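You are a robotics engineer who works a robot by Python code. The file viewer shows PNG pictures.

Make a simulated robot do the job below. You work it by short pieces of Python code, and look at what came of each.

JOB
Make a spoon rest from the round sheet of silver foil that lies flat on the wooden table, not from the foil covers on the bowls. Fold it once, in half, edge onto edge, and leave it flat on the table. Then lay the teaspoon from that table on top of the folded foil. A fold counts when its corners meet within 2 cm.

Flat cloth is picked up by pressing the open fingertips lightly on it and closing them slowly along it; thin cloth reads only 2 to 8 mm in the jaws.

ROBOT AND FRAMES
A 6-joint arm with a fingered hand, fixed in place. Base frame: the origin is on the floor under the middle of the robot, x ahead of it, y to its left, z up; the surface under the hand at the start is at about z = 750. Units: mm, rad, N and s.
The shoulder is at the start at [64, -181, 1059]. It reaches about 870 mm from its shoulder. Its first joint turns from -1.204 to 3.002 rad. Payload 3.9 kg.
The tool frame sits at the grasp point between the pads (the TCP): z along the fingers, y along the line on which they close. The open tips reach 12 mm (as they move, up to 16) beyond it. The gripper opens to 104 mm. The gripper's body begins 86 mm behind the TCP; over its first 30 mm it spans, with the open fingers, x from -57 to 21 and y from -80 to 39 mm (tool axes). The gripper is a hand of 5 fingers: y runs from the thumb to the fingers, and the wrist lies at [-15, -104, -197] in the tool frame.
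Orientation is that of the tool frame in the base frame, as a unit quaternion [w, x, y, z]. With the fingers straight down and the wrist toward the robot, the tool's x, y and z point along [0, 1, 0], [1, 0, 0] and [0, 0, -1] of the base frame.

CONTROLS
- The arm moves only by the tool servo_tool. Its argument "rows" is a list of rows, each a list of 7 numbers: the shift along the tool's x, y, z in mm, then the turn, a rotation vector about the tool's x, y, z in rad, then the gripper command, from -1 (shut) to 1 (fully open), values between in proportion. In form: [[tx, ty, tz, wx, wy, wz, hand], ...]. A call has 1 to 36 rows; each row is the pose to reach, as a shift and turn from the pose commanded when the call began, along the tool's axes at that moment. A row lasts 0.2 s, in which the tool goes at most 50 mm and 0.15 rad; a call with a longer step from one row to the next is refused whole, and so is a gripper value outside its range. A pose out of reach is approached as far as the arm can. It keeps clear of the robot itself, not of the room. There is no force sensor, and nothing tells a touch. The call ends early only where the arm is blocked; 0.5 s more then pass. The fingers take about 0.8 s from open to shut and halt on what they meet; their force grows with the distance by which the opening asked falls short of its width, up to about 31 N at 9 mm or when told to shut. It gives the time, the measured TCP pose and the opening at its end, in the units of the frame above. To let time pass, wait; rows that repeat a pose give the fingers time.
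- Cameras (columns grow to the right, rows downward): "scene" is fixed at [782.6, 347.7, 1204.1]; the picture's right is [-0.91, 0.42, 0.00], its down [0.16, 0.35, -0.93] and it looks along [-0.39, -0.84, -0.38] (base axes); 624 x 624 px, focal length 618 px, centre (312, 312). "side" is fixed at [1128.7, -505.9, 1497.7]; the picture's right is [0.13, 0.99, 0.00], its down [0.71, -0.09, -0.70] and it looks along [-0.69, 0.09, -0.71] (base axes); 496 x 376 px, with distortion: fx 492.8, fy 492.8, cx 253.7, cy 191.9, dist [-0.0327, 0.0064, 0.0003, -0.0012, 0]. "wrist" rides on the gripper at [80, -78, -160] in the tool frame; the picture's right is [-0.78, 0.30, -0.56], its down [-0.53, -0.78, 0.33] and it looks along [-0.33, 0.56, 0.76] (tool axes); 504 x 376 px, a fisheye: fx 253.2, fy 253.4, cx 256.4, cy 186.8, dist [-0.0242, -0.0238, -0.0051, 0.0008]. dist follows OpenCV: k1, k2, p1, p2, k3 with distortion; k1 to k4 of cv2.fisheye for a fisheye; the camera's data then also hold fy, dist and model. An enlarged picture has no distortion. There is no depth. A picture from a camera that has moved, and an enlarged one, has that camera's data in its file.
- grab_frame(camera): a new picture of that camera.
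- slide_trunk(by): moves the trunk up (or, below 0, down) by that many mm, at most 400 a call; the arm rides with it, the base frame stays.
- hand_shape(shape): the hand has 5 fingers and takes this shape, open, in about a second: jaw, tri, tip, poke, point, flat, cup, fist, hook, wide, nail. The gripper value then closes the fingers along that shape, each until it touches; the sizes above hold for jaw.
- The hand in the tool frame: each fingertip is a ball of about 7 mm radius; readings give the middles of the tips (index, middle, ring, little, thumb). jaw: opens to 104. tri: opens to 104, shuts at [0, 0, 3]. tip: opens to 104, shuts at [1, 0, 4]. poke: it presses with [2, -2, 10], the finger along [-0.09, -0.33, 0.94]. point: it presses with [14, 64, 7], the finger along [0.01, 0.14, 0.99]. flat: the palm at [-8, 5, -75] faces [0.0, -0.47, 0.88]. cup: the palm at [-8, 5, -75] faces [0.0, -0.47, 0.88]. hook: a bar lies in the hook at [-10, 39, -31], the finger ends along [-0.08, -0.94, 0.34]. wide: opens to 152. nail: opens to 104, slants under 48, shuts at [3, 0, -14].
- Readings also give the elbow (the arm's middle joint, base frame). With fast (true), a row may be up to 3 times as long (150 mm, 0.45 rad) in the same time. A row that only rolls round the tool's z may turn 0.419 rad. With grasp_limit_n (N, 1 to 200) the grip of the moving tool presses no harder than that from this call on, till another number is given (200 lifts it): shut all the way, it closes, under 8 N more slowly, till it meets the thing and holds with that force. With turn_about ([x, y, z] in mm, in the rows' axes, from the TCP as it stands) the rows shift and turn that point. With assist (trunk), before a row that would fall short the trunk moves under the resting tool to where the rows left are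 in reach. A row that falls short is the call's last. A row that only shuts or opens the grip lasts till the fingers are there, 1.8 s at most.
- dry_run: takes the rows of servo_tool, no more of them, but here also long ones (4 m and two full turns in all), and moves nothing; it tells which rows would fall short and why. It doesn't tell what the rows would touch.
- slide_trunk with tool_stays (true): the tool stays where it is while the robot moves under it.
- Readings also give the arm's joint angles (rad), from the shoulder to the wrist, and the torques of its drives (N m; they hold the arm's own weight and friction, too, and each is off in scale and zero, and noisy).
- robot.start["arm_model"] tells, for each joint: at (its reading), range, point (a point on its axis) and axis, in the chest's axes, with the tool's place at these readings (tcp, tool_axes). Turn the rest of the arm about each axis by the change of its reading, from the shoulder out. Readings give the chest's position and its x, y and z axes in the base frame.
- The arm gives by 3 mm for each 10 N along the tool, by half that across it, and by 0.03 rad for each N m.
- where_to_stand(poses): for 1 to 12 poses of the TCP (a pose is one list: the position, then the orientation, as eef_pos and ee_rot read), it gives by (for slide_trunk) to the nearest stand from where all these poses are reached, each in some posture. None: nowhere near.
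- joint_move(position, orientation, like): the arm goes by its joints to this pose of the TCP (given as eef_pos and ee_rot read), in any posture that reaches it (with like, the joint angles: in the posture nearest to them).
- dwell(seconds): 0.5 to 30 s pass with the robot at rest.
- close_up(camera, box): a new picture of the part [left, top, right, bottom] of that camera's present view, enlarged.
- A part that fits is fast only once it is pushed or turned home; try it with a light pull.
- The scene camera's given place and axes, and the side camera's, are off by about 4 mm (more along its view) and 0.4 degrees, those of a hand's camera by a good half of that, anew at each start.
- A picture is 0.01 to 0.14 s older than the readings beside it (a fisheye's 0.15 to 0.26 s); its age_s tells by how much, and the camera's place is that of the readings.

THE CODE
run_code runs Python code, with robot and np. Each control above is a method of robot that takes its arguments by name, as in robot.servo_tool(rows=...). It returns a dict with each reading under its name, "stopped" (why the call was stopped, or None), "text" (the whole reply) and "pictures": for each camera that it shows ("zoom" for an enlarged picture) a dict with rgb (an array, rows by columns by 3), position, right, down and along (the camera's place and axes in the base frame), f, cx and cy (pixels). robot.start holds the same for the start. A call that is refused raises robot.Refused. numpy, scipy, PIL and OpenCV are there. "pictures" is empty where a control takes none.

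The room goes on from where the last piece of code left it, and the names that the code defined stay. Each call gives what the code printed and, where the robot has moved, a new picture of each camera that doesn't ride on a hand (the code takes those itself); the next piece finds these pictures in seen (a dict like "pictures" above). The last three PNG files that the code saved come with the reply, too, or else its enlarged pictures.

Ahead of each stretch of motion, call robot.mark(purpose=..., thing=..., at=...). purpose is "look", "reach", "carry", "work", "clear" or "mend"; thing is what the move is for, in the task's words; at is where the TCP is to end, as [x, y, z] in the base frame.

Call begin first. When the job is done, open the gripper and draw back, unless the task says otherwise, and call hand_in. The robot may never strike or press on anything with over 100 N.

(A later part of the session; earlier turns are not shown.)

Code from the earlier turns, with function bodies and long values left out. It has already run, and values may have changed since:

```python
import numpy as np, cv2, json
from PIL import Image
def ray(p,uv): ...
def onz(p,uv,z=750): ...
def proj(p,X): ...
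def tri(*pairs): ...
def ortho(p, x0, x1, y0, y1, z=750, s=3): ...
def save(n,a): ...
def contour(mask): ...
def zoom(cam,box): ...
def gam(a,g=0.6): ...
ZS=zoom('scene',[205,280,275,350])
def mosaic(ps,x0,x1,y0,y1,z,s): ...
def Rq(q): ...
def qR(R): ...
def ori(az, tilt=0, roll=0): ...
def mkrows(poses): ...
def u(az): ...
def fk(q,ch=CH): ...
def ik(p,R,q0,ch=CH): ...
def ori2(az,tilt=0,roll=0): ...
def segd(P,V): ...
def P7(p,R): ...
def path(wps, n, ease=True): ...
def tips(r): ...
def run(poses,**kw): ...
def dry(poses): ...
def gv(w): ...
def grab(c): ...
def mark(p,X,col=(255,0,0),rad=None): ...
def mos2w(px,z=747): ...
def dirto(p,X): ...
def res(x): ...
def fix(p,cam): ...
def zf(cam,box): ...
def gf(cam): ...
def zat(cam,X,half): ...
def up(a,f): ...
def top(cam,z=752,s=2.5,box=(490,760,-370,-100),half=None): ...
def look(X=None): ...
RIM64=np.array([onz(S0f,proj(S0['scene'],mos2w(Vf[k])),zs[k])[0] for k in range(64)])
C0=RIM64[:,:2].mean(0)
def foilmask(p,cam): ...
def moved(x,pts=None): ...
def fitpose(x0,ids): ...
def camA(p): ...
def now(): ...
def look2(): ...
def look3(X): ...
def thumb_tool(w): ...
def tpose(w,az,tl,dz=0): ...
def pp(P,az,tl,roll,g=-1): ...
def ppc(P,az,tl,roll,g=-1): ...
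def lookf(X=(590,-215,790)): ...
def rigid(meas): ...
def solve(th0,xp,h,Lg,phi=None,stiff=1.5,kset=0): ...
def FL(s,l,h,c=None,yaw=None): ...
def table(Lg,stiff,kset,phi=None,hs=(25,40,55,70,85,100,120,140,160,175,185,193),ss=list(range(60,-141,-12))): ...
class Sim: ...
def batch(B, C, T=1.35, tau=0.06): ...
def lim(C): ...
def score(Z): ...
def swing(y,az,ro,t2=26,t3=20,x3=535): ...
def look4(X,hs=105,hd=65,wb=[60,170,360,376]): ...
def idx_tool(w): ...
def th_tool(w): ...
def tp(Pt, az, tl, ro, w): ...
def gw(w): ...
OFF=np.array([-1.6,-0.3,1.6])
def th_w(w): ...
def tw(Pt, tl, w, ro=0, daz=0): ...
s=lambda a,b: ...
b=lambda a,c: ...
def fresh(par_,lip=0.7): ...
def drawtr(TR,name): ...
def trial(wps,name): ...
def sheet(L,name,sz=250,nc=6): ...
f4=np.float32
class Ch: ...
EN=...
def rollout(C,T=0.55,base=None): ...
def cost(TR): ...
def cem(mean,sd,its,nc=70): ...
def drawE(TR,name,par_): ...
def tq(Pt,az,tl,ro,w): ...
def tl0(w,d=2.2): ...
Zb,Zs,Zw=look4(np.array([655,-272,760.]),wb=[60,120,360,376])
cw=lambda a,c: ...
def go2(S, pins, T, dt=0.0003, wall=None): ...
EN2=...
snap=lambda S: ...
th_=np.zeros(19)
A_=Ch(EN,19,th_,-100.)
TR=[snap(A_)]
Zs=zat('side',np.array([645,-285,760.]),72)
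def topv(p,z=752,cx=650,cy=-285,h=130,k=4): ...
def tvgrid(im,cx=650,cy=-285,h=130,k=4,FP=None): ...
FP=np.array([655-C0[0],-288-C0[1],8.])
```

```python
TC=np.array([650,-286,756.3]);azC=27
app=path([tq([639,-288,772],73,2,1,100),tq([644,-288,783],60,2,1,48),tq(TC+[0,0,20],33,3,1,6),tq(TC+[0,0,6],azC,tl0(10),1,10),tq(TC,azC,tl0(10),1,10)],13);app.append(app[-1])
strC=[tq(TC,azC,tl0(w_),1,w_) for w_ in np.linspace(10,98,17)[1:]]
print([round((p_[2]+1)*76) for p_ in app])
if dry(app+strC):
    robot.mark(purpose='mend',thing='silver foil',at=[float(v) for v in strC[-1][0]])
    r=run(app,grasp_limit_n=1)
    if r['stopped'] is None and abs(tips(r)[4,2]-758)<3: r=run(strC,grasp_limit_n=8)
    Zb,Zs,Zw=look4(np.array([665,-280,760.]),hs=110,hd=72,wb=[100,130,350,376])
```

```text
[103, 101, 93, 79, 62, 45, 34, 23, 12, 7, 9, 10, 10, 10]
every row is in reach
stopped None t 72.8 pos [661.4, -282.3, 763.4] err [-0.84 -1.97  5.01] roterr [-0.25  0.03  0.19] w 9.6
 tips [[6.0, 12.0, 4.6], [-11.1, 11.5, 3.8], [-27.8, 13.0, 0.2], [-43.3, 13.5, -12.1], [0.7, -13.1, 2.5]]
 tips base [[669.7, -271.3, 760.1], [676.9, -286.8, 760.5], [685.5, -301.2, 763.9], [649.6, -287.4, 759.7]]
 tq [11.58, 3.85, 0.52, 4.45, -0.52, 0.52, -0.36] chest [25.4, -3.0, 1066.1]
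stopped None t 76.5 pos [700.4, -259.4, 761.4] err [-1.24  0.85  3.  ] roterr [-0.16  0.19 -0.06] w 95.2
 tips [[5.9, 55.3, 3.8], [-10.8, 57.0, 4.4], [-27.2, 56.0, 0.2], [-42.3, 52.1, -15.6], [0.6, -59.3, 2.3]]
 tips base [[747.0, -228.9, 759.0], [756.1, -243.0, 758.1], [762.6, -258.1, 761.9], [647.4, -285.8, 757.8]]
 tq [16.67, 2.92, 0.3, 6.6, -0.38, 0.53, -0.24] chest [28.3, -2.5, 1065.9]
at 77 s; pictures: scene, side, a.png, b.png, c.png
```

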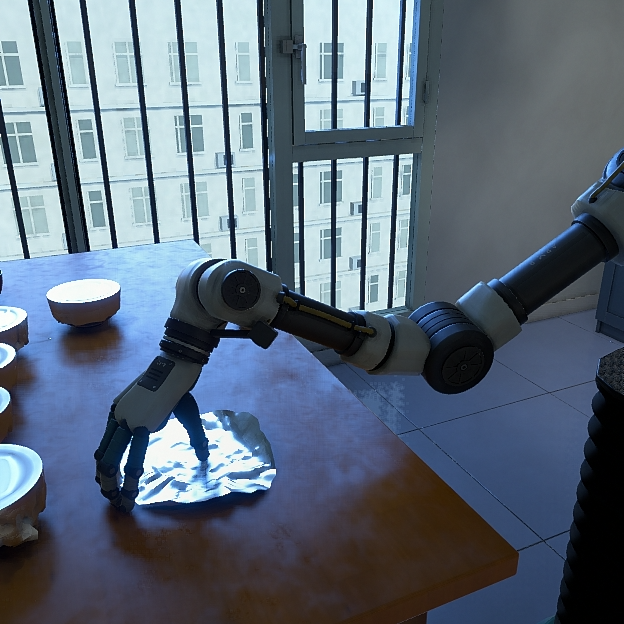

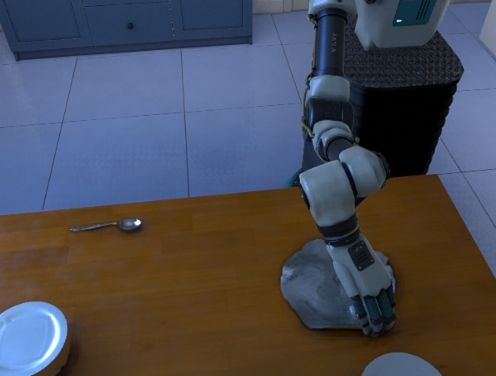

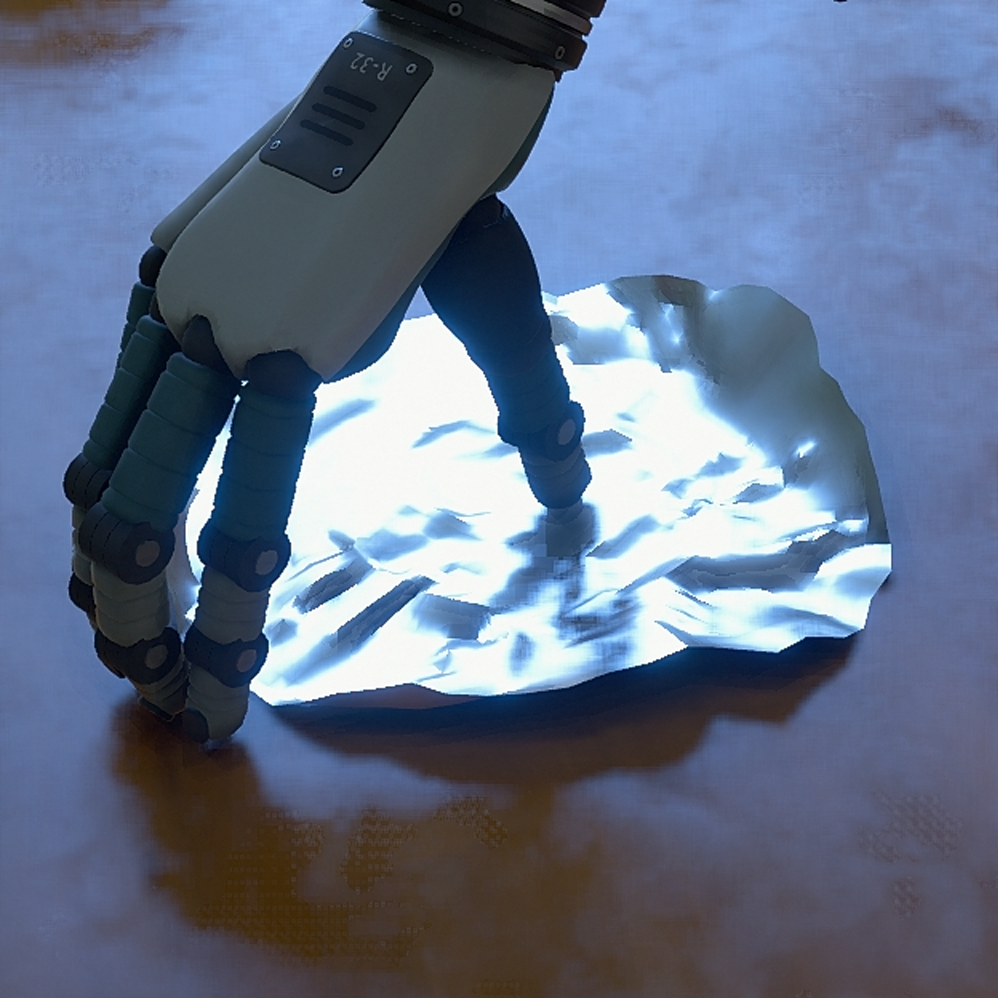

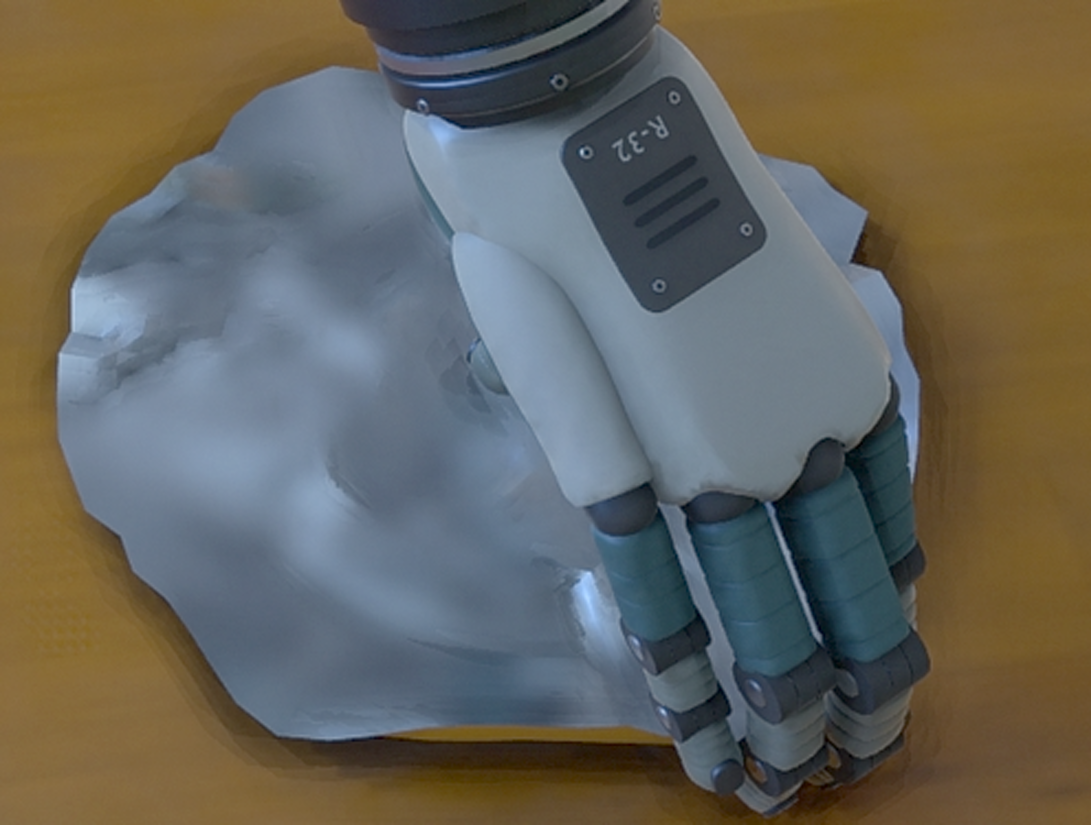

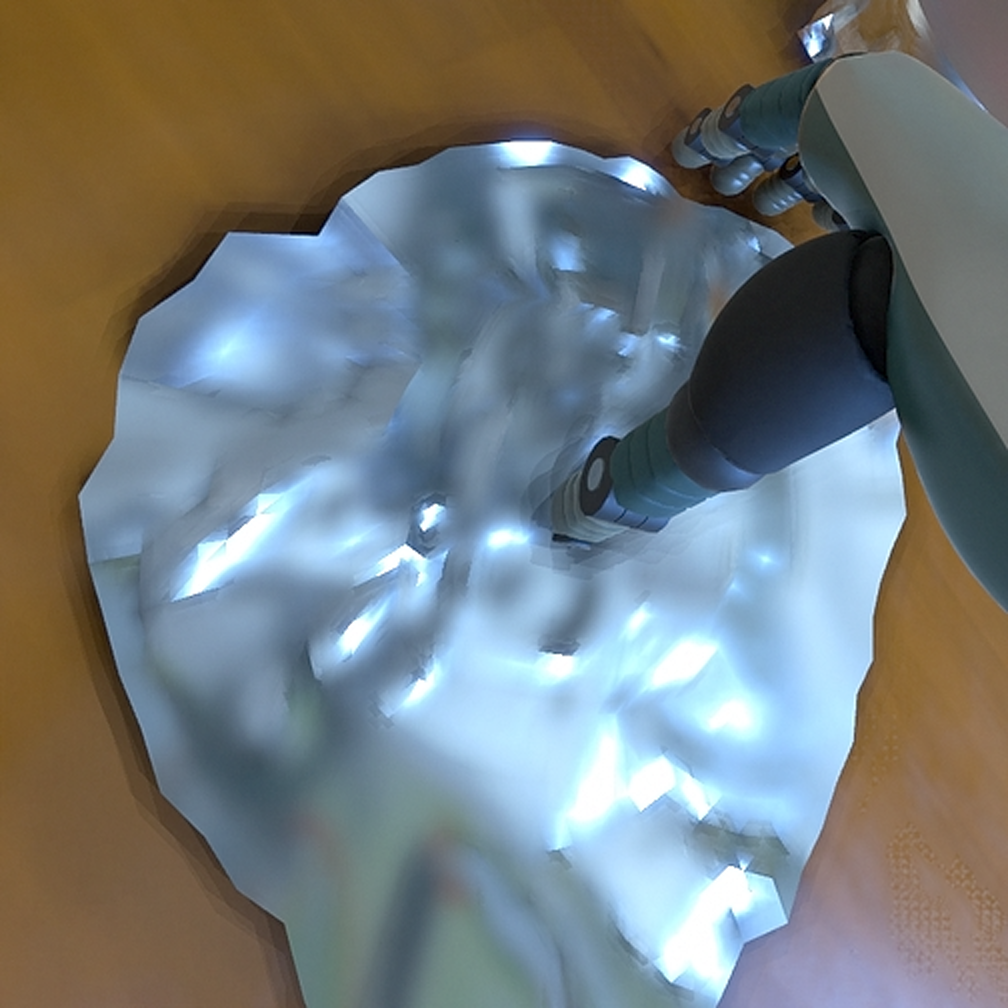

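```python
Zw=zf('wrist',[110,150,340,376])
FP=np.array([653-C0[0],-287-C0[1],9.])
def tops(FP,**k):
    for nm_,p_ in(('a.png',Zs),('b.png',Zb),('c.png',Zw)): Image.fromarray(tvgrid(topv(p_,**k),FP=FP,**{a:v for a,v in k.items() if a!='z'})).save(nm_)
print('tip20',tri((Zb,b(778,652)),(Zs,s(868,210))),'notch19',tri((Zb,b(690,647)),(Zs,s(848,262))))
tops(FP)
```

```text
tip20 (array([ 619.76, -187.28,  762.71]), [0.10209314106425198, 0.10209314106390559]) notch19 (array([ 637.36, -197.79,  764.22]), [1.753731702880022, 1.7537317028801436])
at 77 s; pictures: a.png, b.png, c.png
```

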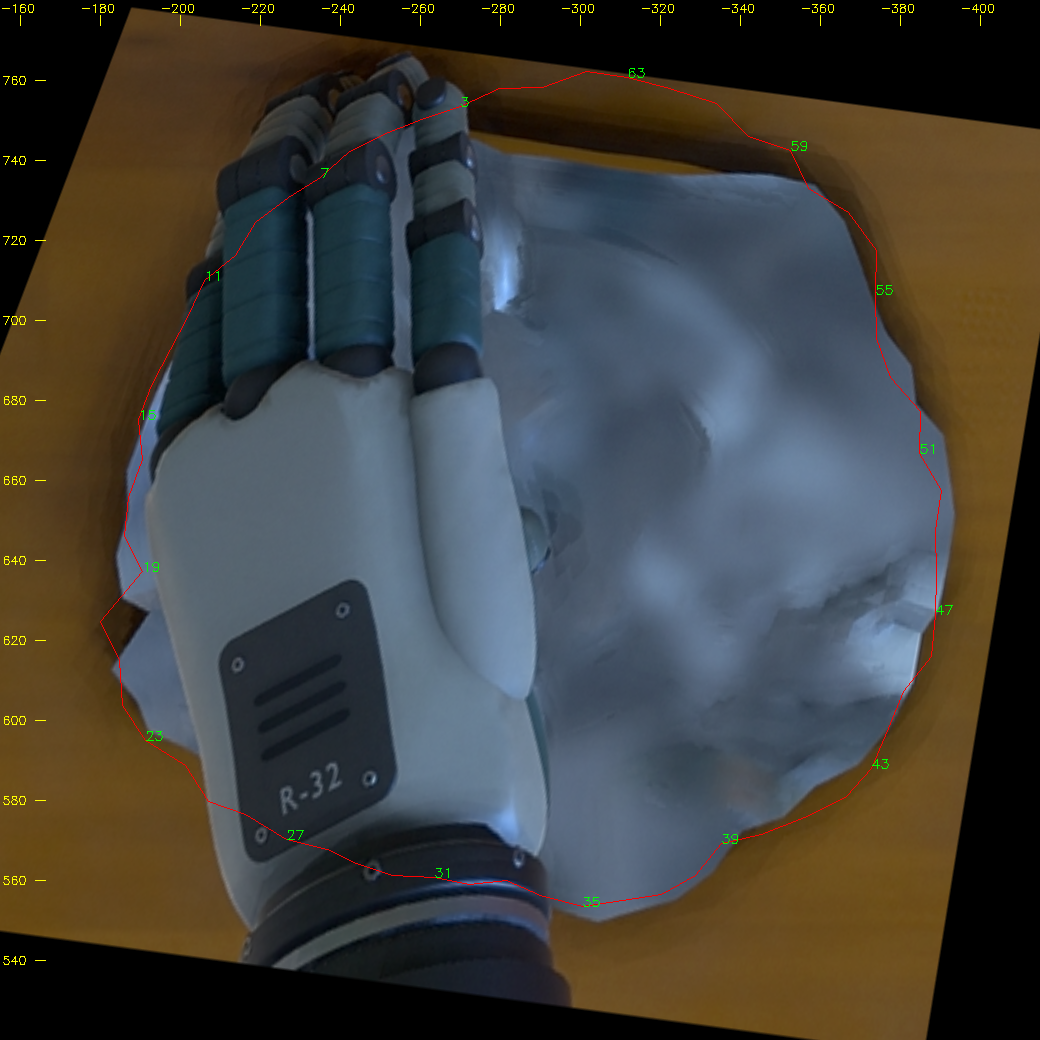

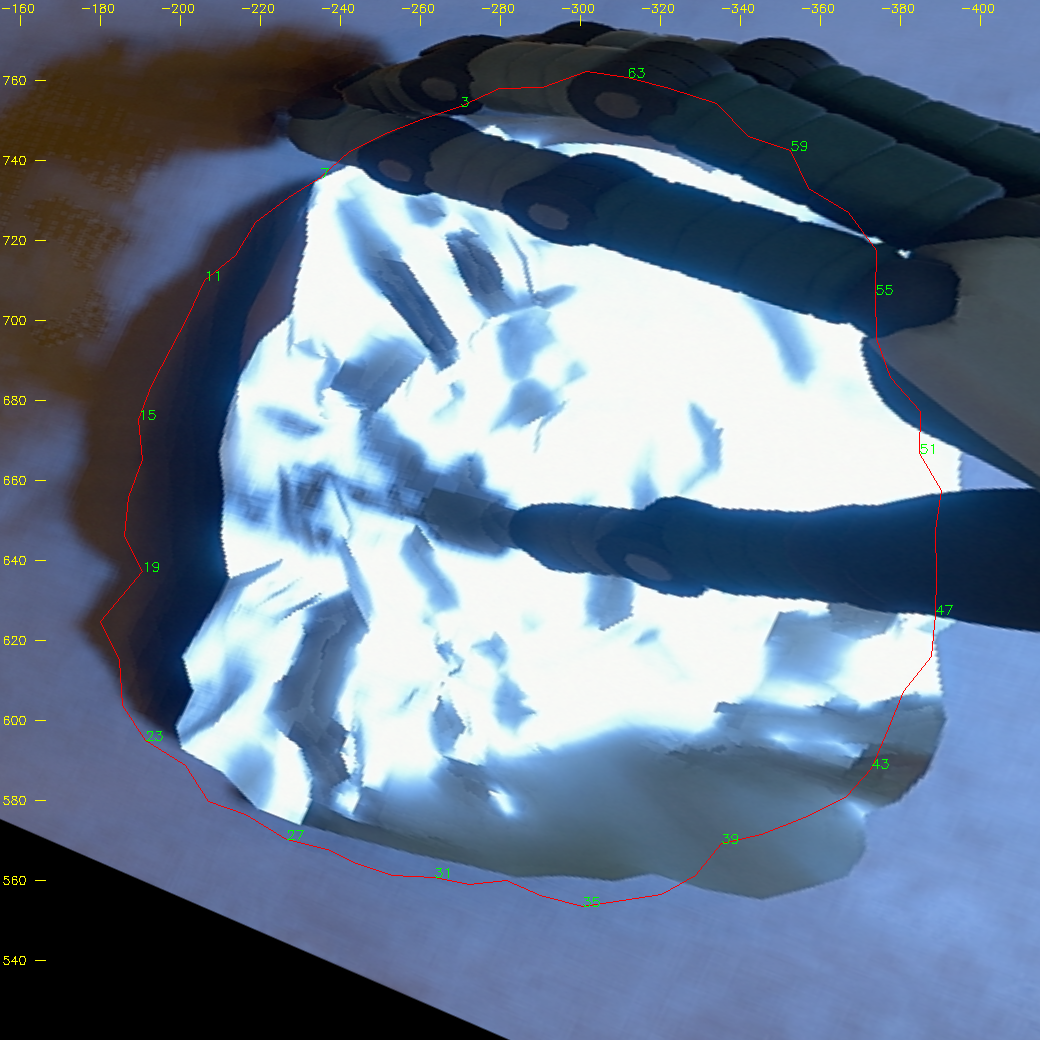

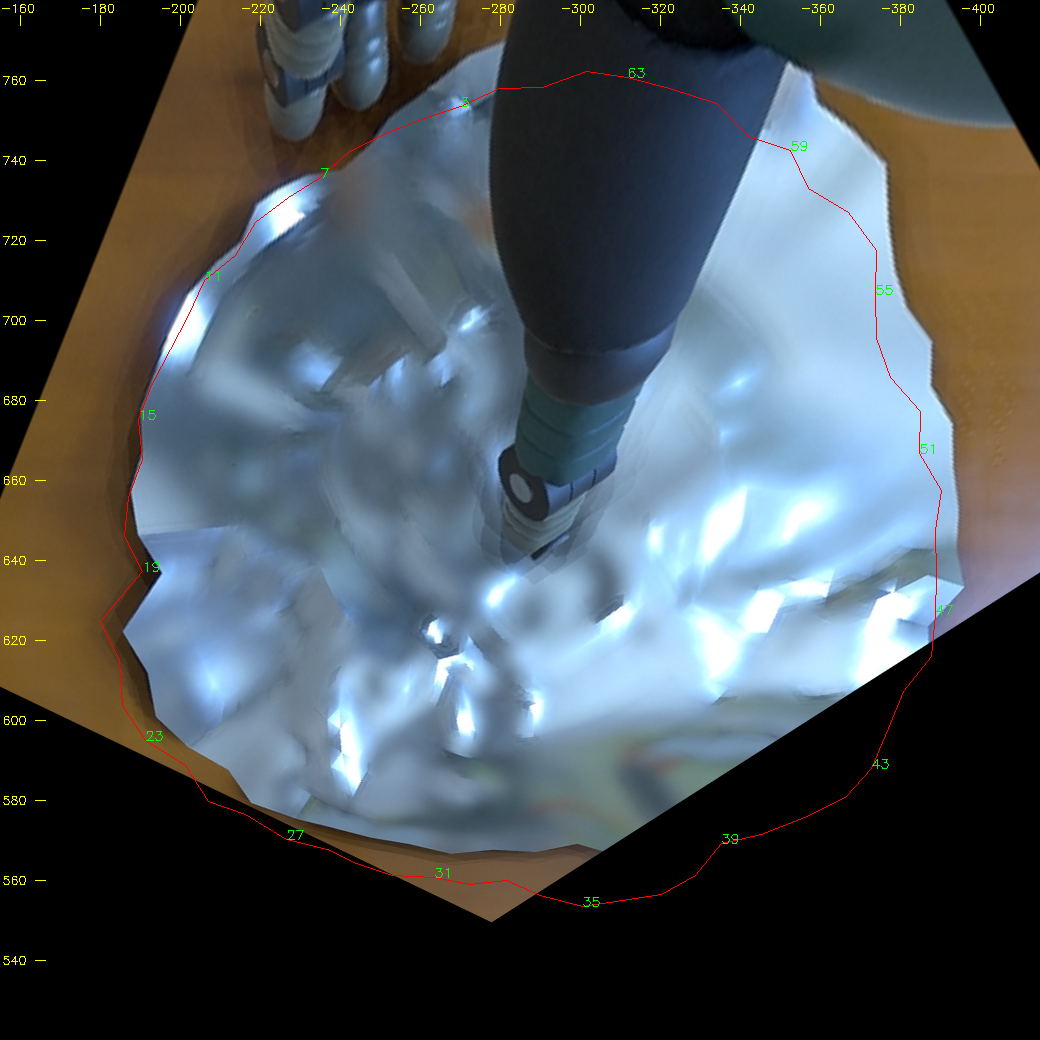

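```python
def fq(Pf,az,tl,ro,w):
    # pose that puts the finger row (at tool x=0) at Pf
    R=ori(az,tl,ro);return (np.array(Pf,float)-OFF-R.apply([0,(w+14.4)/2,4.0]),R,gw(w))
TD=np.array([661,-289,756.0]);azD=12
app=path([tq([649,-286,772],26,2,1,98),tq([643,-289,782],20,2,1,50),fq(TD+[0,0,18],azD+1,0,1,6),fq(TD+[0,0,6],azD,0,1,10),fq(TD,azD,0,1,10)],12);app.append(app[-1])
strD=[fq(TD,azD,-np.degrees(0.3/(w_+14.4)),1,w_) for w_ in np.linspace(10,100,16)[1:]]
print([round((p_[2]+1)*76) for p_ in app])
if dry(app+strD):
    robot.mark(purpose='mend',thing='silver foil',at=[float(v) for v in strD[-1][0]])
    r=run(app,grasp_limit_n=1)
    if r['stopped'] is None and abs(tips(r)[1,2]-758)<3.5: r=run(strD,grasp_limit_n=8)
    Zb,Zs,Zw=look4(np.array([652,-290,760.]),hs=110,hd=72,wb=[130,110,380,350])
```

```text
[98, 98, 96, 82, 67, 51, 35, 20, 7, 9, 10, 10, 10]
every row is in reach
stopped None t 79.5 pos [648.4, -291.7, 763.6] err [-2.28 -0.4   5.2 ] roterr [ 0.06 -0.02 -0.09] w 8.8
 tips [[5.9, 11.3, 4.4], [-10.8, 11.9, 3.9], [-27.7, 13.1, -0.9], [-43.3, 14.1, -11.9], [0.2, -14.2, 4.0]]
 tips base [[658.2, -283.5, 759.3], [662.3, -299.7, 759.5], [667.0, -316.1, 764.0], [634.5, -294.4, 759.6]]
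 tq [13.36, 4.16, 0.45, 5.81, -0.5, 0.7, -0.27] chest [27.9, -1.9, 1066.3]
stopped None t 82.9 pos [606.3, -299.1, 760.6] err [-0.37  1.56  2.05] roterr [-0.41 -0.05 -0.02] w 103.0
 tips [[5.3, 53.2, 4.7], [-11.0, 62.4, 4.7], [-26.6, 57.4, 0.6], [-42.9, 53.3, -17.9], [0.2, -58.1, 2.3]]
 tips base [[657.2, -282.8, 756.2], [669.6, -296.8, 756.0], [668.0, -313.2, 759.8], [549.4, -311.0, 758.0]]
 tq [10.63, 6.14, 0.19, 5.01, -0.55, 0.13, -0.23] chest [28.0, -2.0, 1066.1]
at 83 s; pictures: scene, side, a.png, b.png, c.png
```

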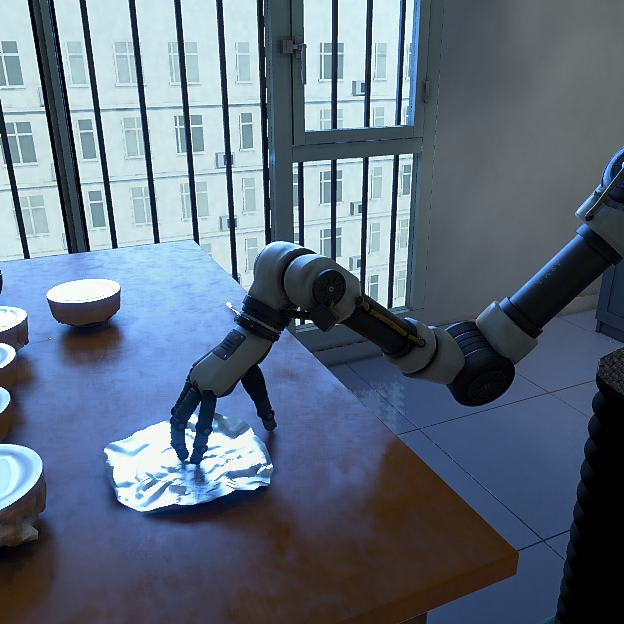

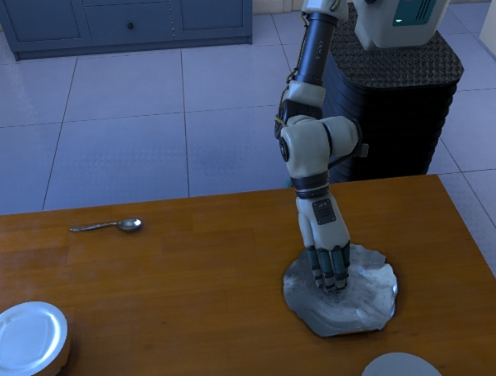

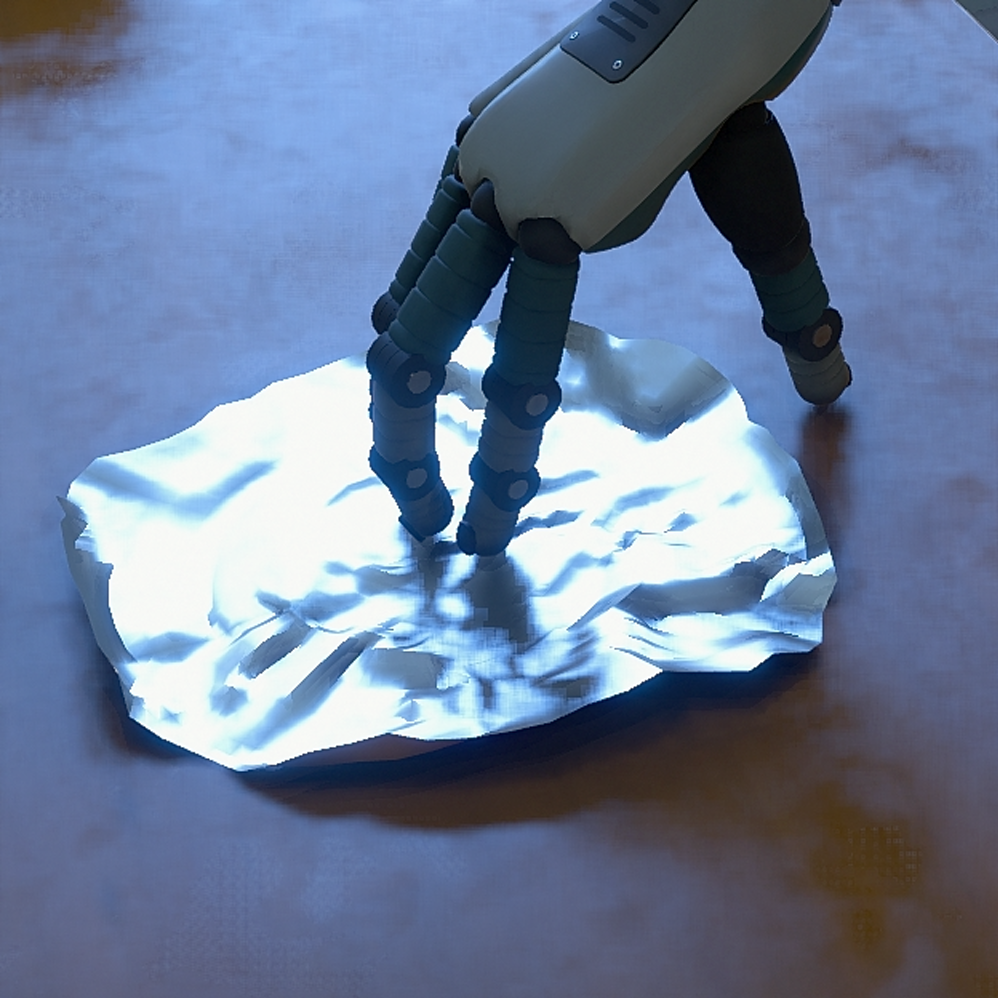

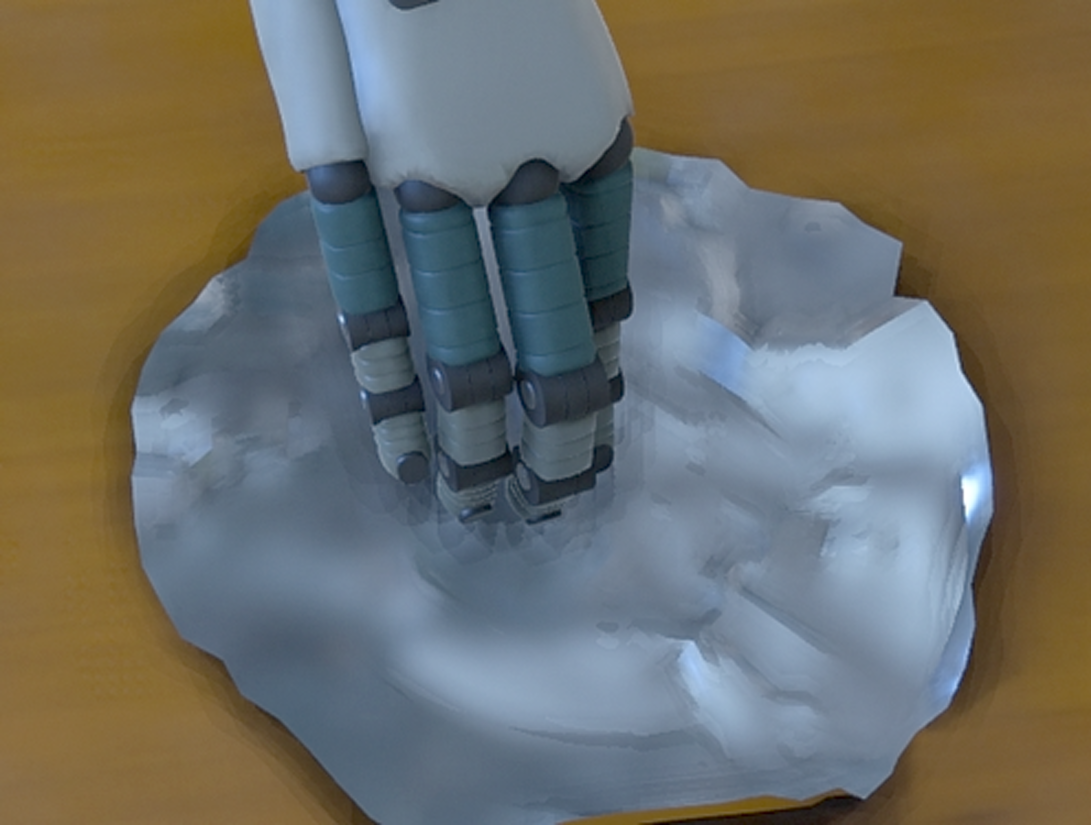

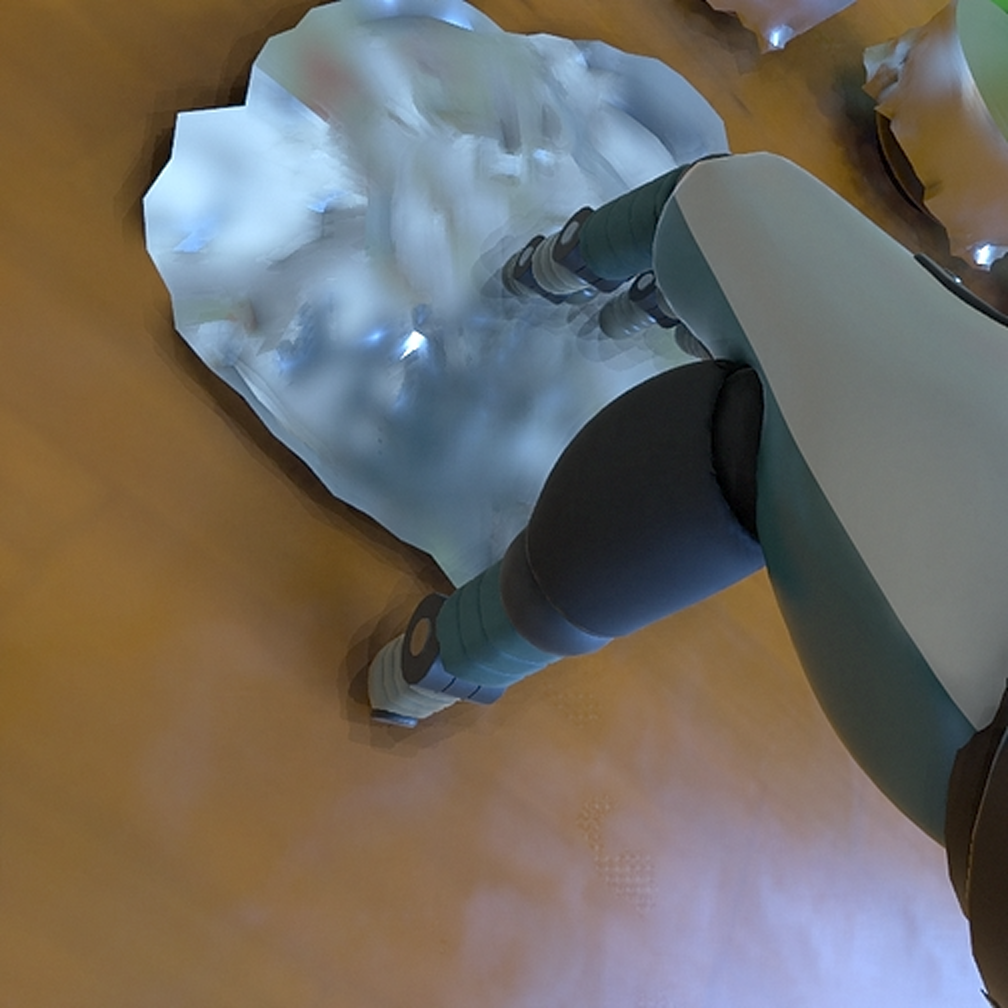

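```python
t20=tri((Zb,b(750,671)),(Zs,s(901,241)),(Zw,cw(177,113)));t19=tri((Zb,b(663,671)),(Zs,s(894,296)),(Zw,cw(245,104)));print(t20,t19)
print('22',tri((Zb,b(822,648)),(Zs,s(840,203)),(Zw,cw(143,200))))
Zw0=Zw;Zs=zat('side',np.array([665,-285,760.]),75);Zw=zf('wrist',[120,70,420,376])
FP=np.array([664-C0[0],-288-C0[1],17.]);tops(FP,cx=665)
```

```text
(array([ 614.65, -191.06,  762.03]), [0.40782956577893836, 0.38942277005248715, 0.46557466641622663]) (array([ 631.93, -198.64,  762.28]), [2.937219560811169, 1.3405165222277997, 2.2667915837960315])
22 (array([ 594.8 , -199.71,  755.42]), [1.873497811189089, 1.639647861978948, 1.0170200391396715])
at 83 s; pictures: a.png, b.png, c.png
```

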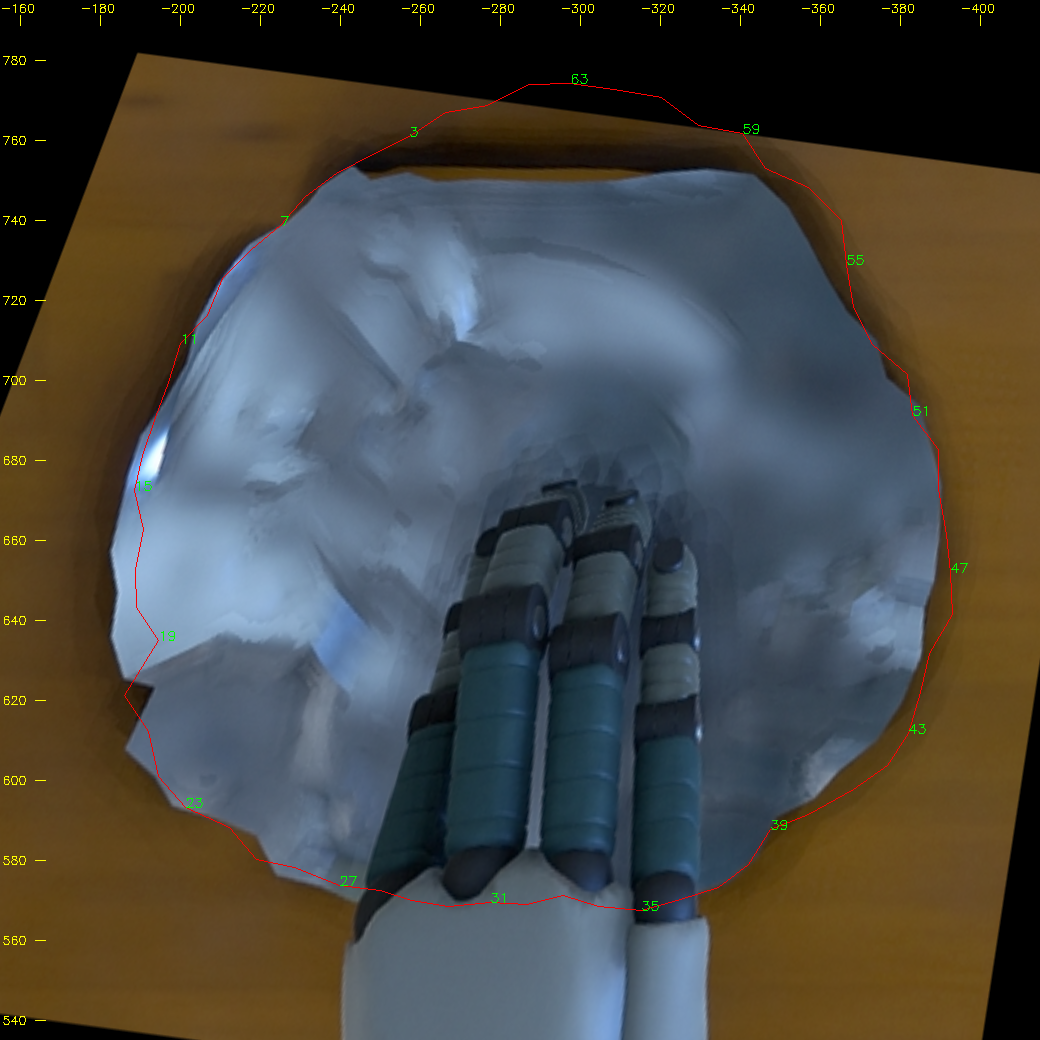

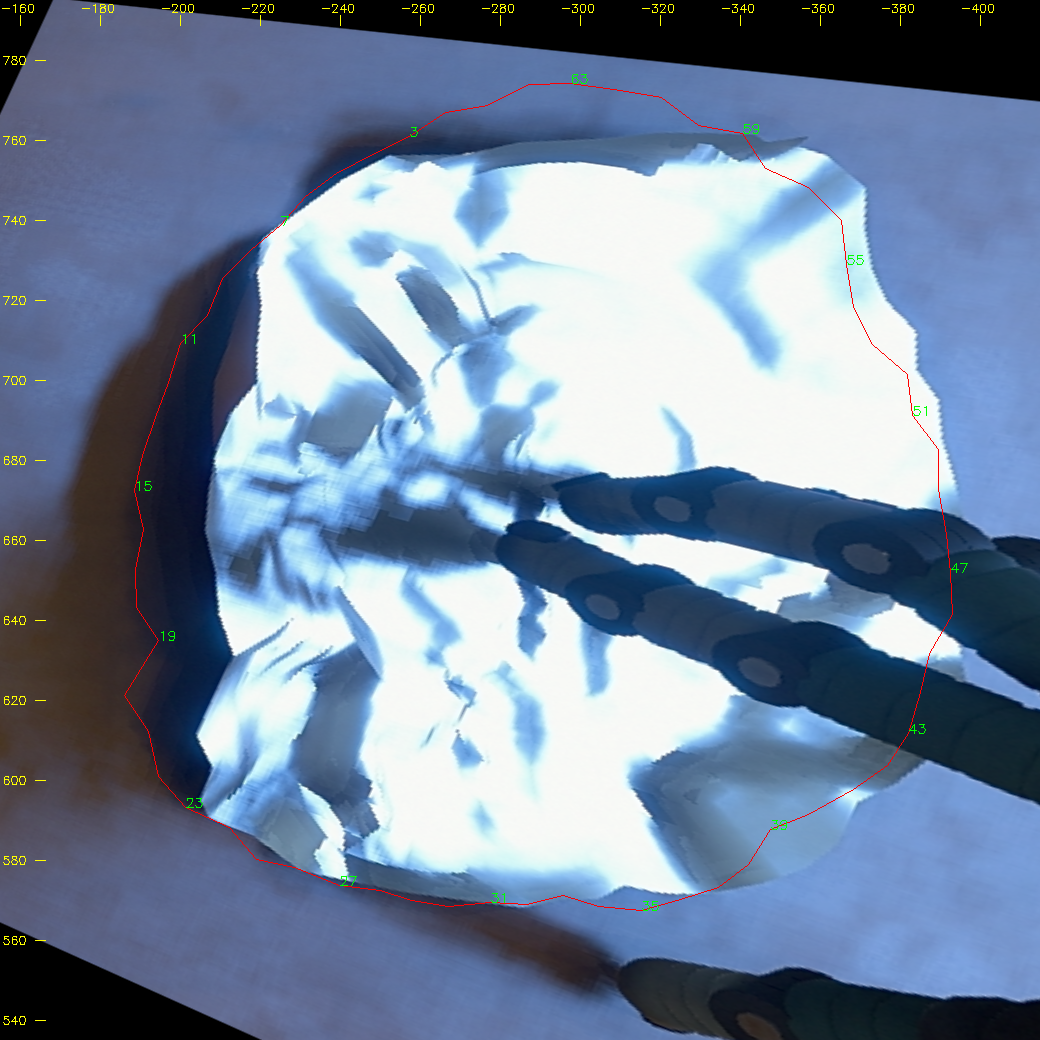

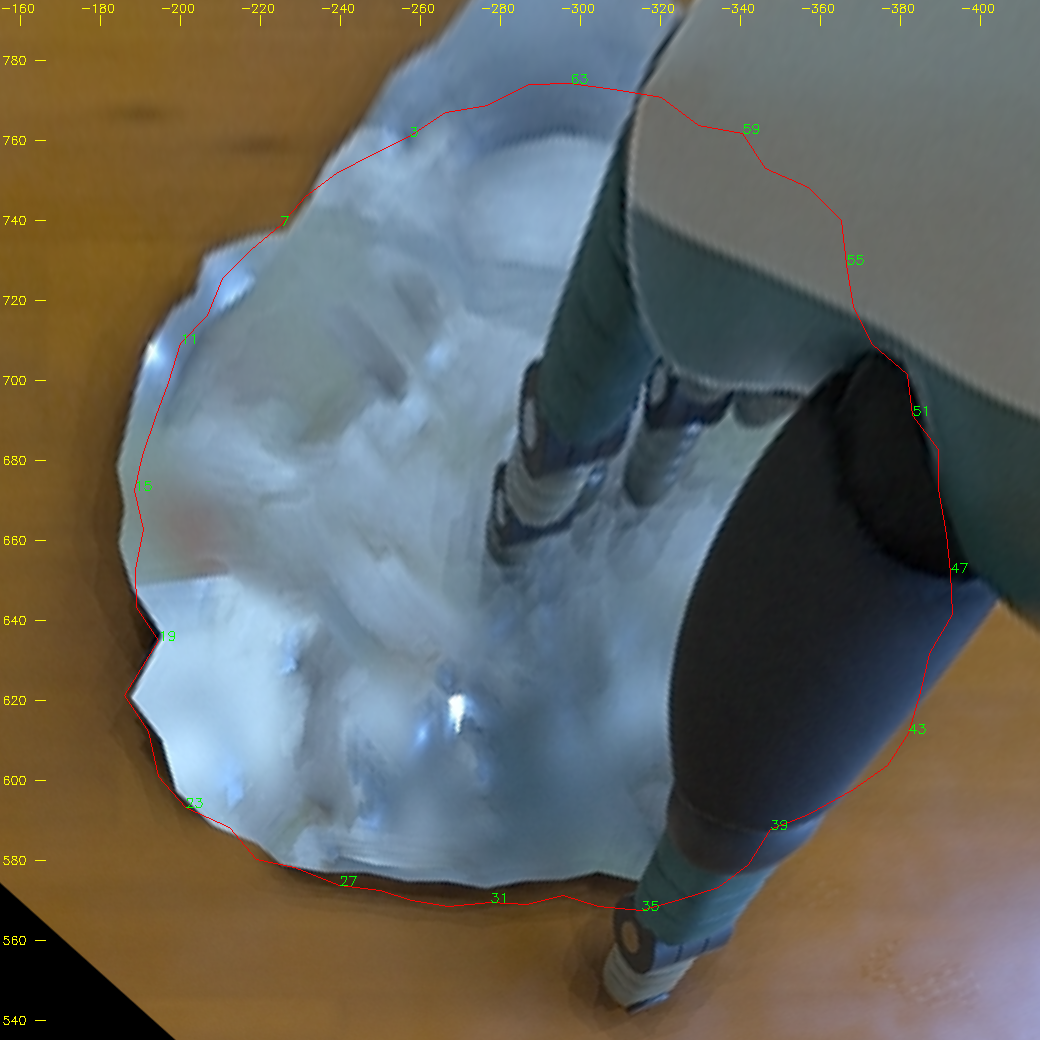

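```python
SP=np.array([469,-708,758.])
Pb=ZS;Ps=zat('side',SP,44);Pb2=zat('scene',SP,52)
save('a.png',up(gam(Pb2['rgb'],0.8),1.6));save('b.png',up(gam(Ps['rgb']),3));save('c.png',up(gam(ZS['rgb'],0.8),1.6))
```

```text
at 83 s; pictures: a.png, b.png, c.png
```

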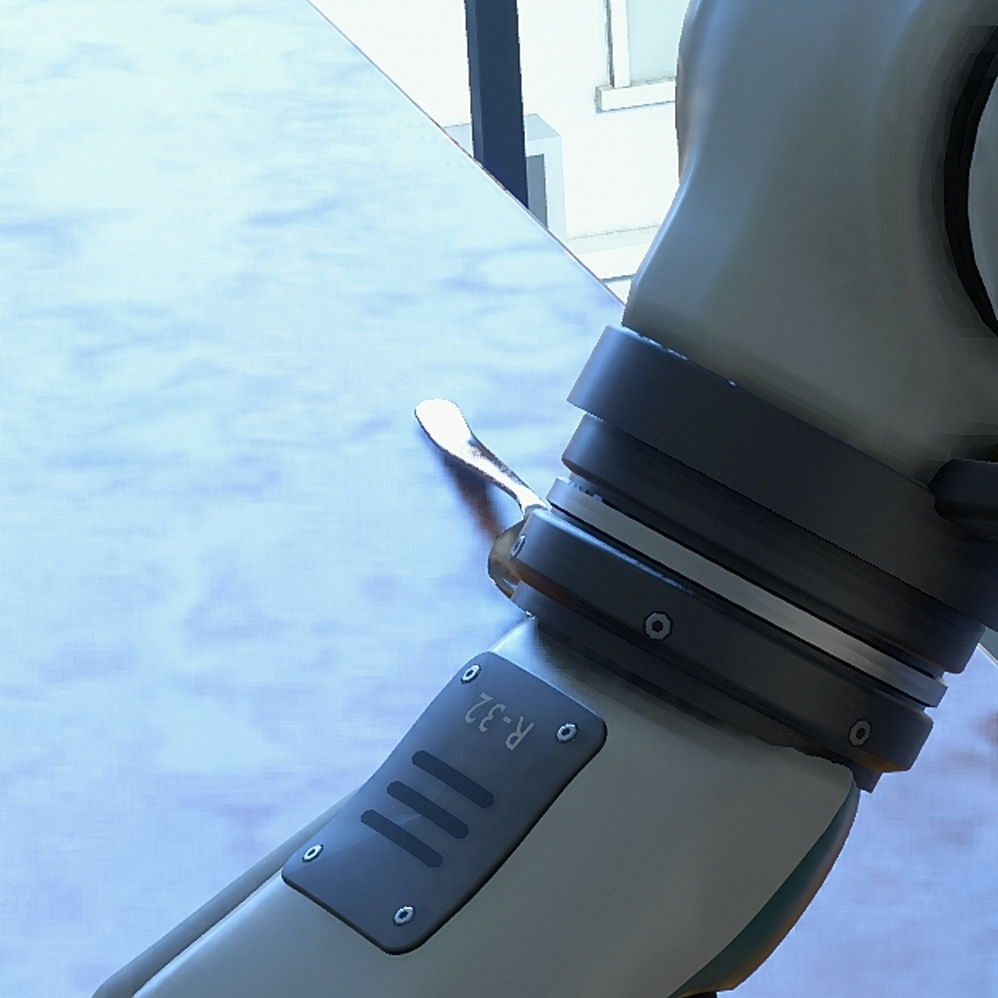

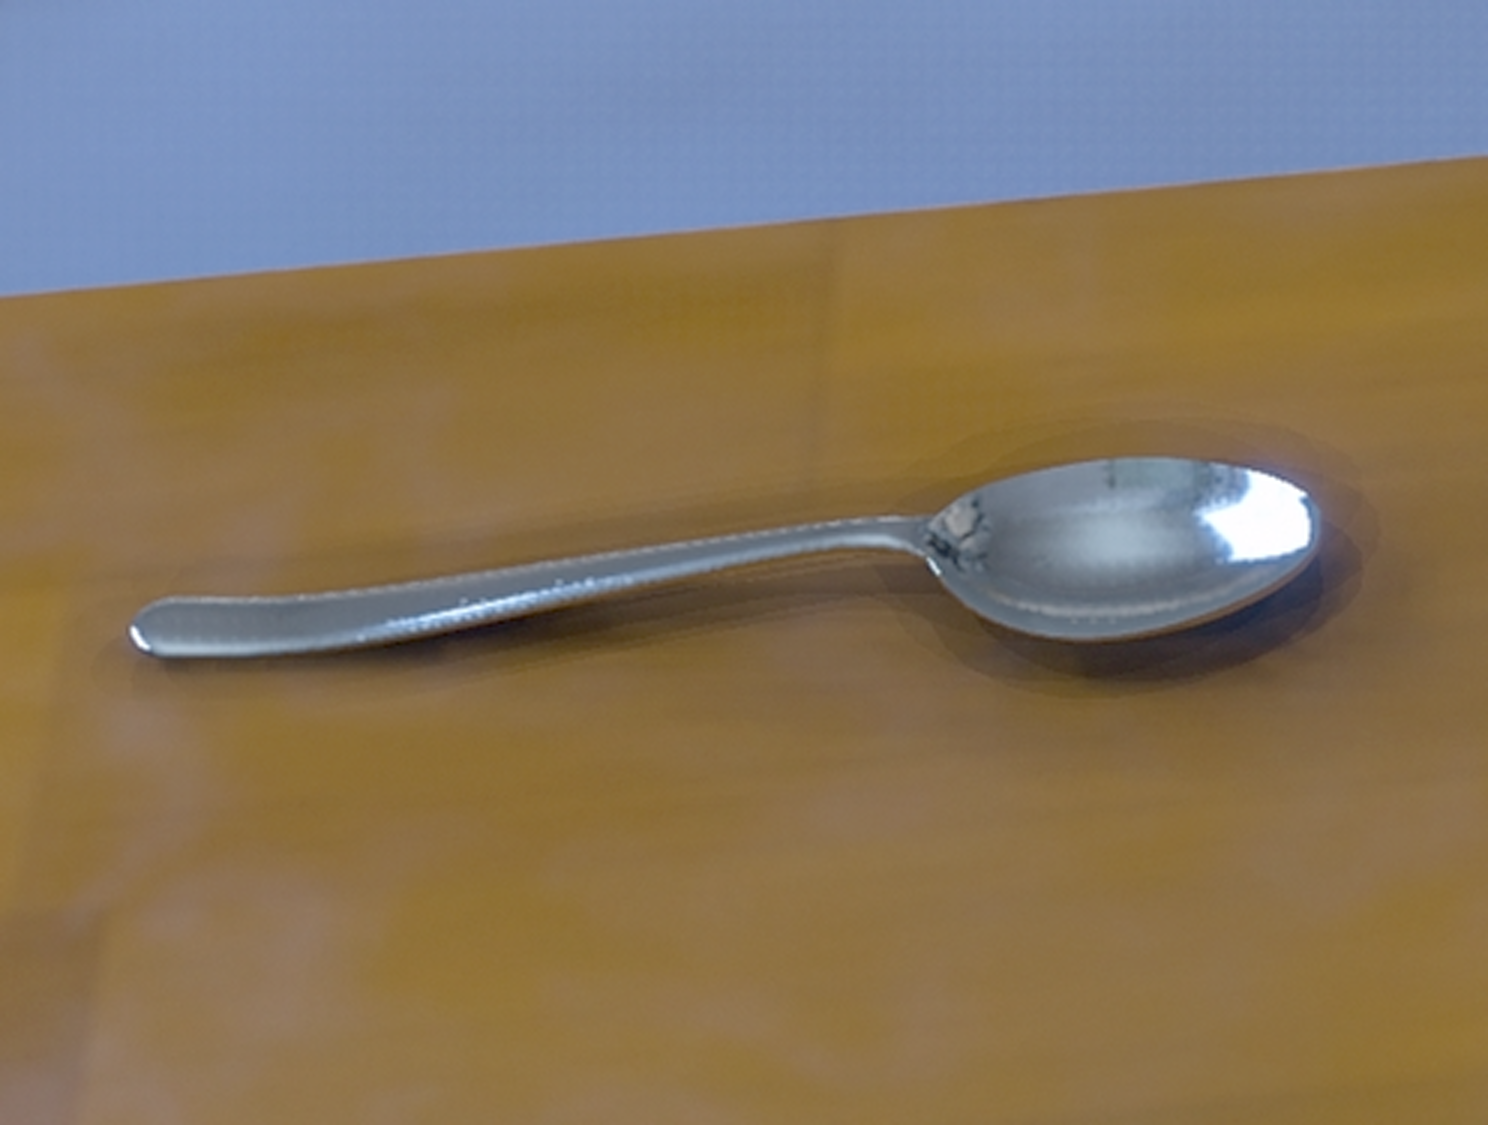

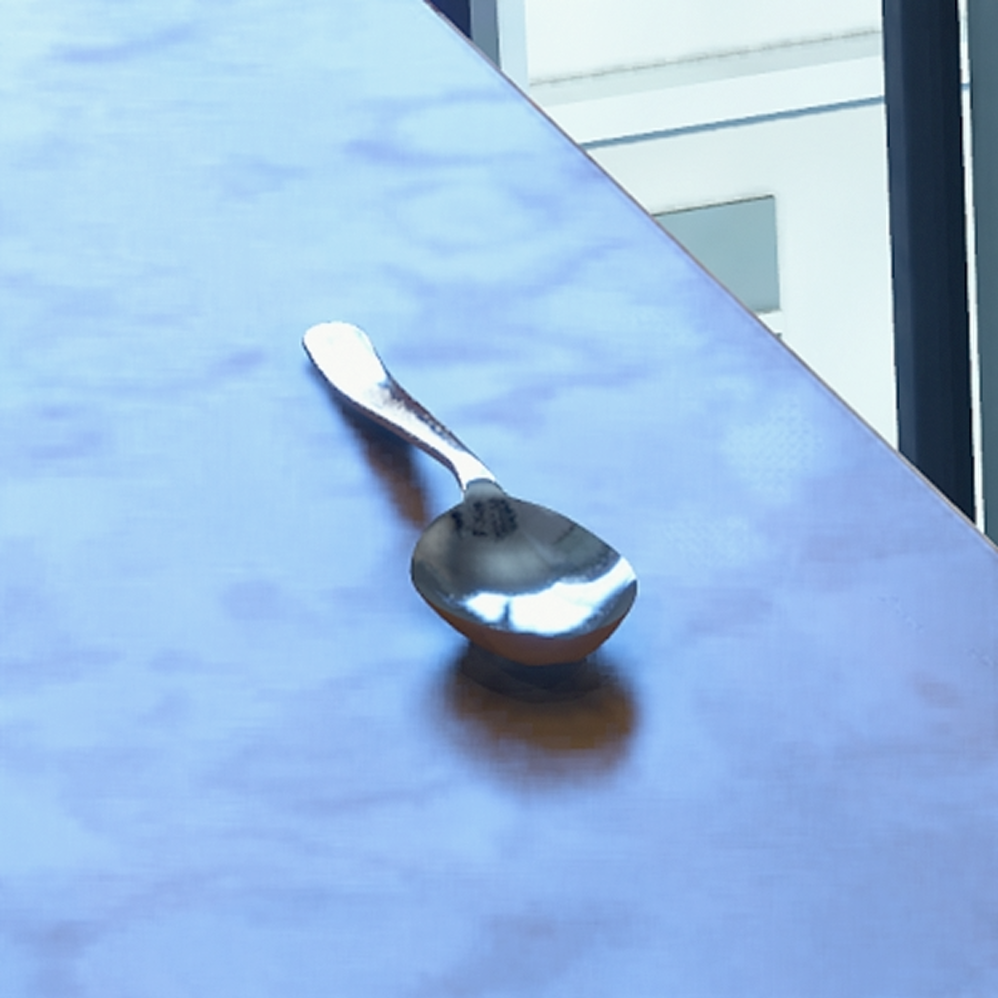

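```python
print(ZS['position'],Pb2['position'])
Pb=ZS if np.allclose(ZS['position'],Pb2['position']) else fix(ZS,'scene')
s3=lambda a,c:np.array([a,c])/3.
for nm_,pb_,ps_ in[('tip',(560,637),(1322,522)),('neck top',(482,480),(868,530)),('junction',(487,497),(930,535)),('end',(327,321),(127,630)),('far edge',(412,570),(1080,640)),('near edge',(632,570),(1150,457)),('h1',(455,450),(720,553)),('h2',(425,420),(580,580))]:
    X_,e_=tri((Pb,b(*pb_)),(Ps,s3(*ps_)));print(nm_,X_.round(1),np.round(e_,1))
# handle centre line: cut the side rays with the spoon's upright plane
A0=np.array([463.,-780]);A1_=np.array([474.,-640]);n_=np.r_[-(A1_-A0)[1],(A1_-A0)[0],0];n_/=np.linalg.norm(n_)
for uv in[(140,629),(220,627),(320,622),(420,608),(520,591),(620,572),(720,554),(800,540),(870,532),(925,535),(1120,548),(1320,522)]:
    d_=ray(Ps,s3(*uv))[0];t_=np.dot(np.r_[A0,0]-Ps['position'],n_)/np.dot(d_,n_);print((Ps['position']+t_*d_).round(1))
```

```text
[ 782.6  347.7 1204.1] [ 787.85  350.64 1207.14]
tip [ 474.  -640.7  762.8] [0.9 0.9]
neck top [ 467.6 -693.2  763.2] [0.2 0.2]
junction [ 469.4 -685.9  763.6] [0. 0.]
end [ 462.7 -780.5  753.9] [0.3 0.3]
far edge [ 486.  -668.3  762.4] [0.6 0.6]
near edge [ 457.8 -661.7  760.4] [0.1 0.1]
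h1 [ 466.  -710.9  760.5] [0.1 0.1]
h2 [ 465.3 -727.5  758.2] [0.6 0.6]
[ 463.1 -778.9  753.9]
[ 463.8 -769.8  753.6]
[ 464.7 -758.2  753.8]
[ 465.6 -746.3  755.5]
[ 466.6 -734.3  757.8]
[ 467.5 -722.2  760.5]
[ 468.5 -710.1  762.9]
[ 469.2 -700.5  764.8]
[ 469.9 -692.3  765.7]
[ 470.4 -686.2  764.8]
[ 472.1 -664.4  761. ]
[ 473.9 -640.8  764.2]
at 83 s; pictures: none, as the robot has not moved
```

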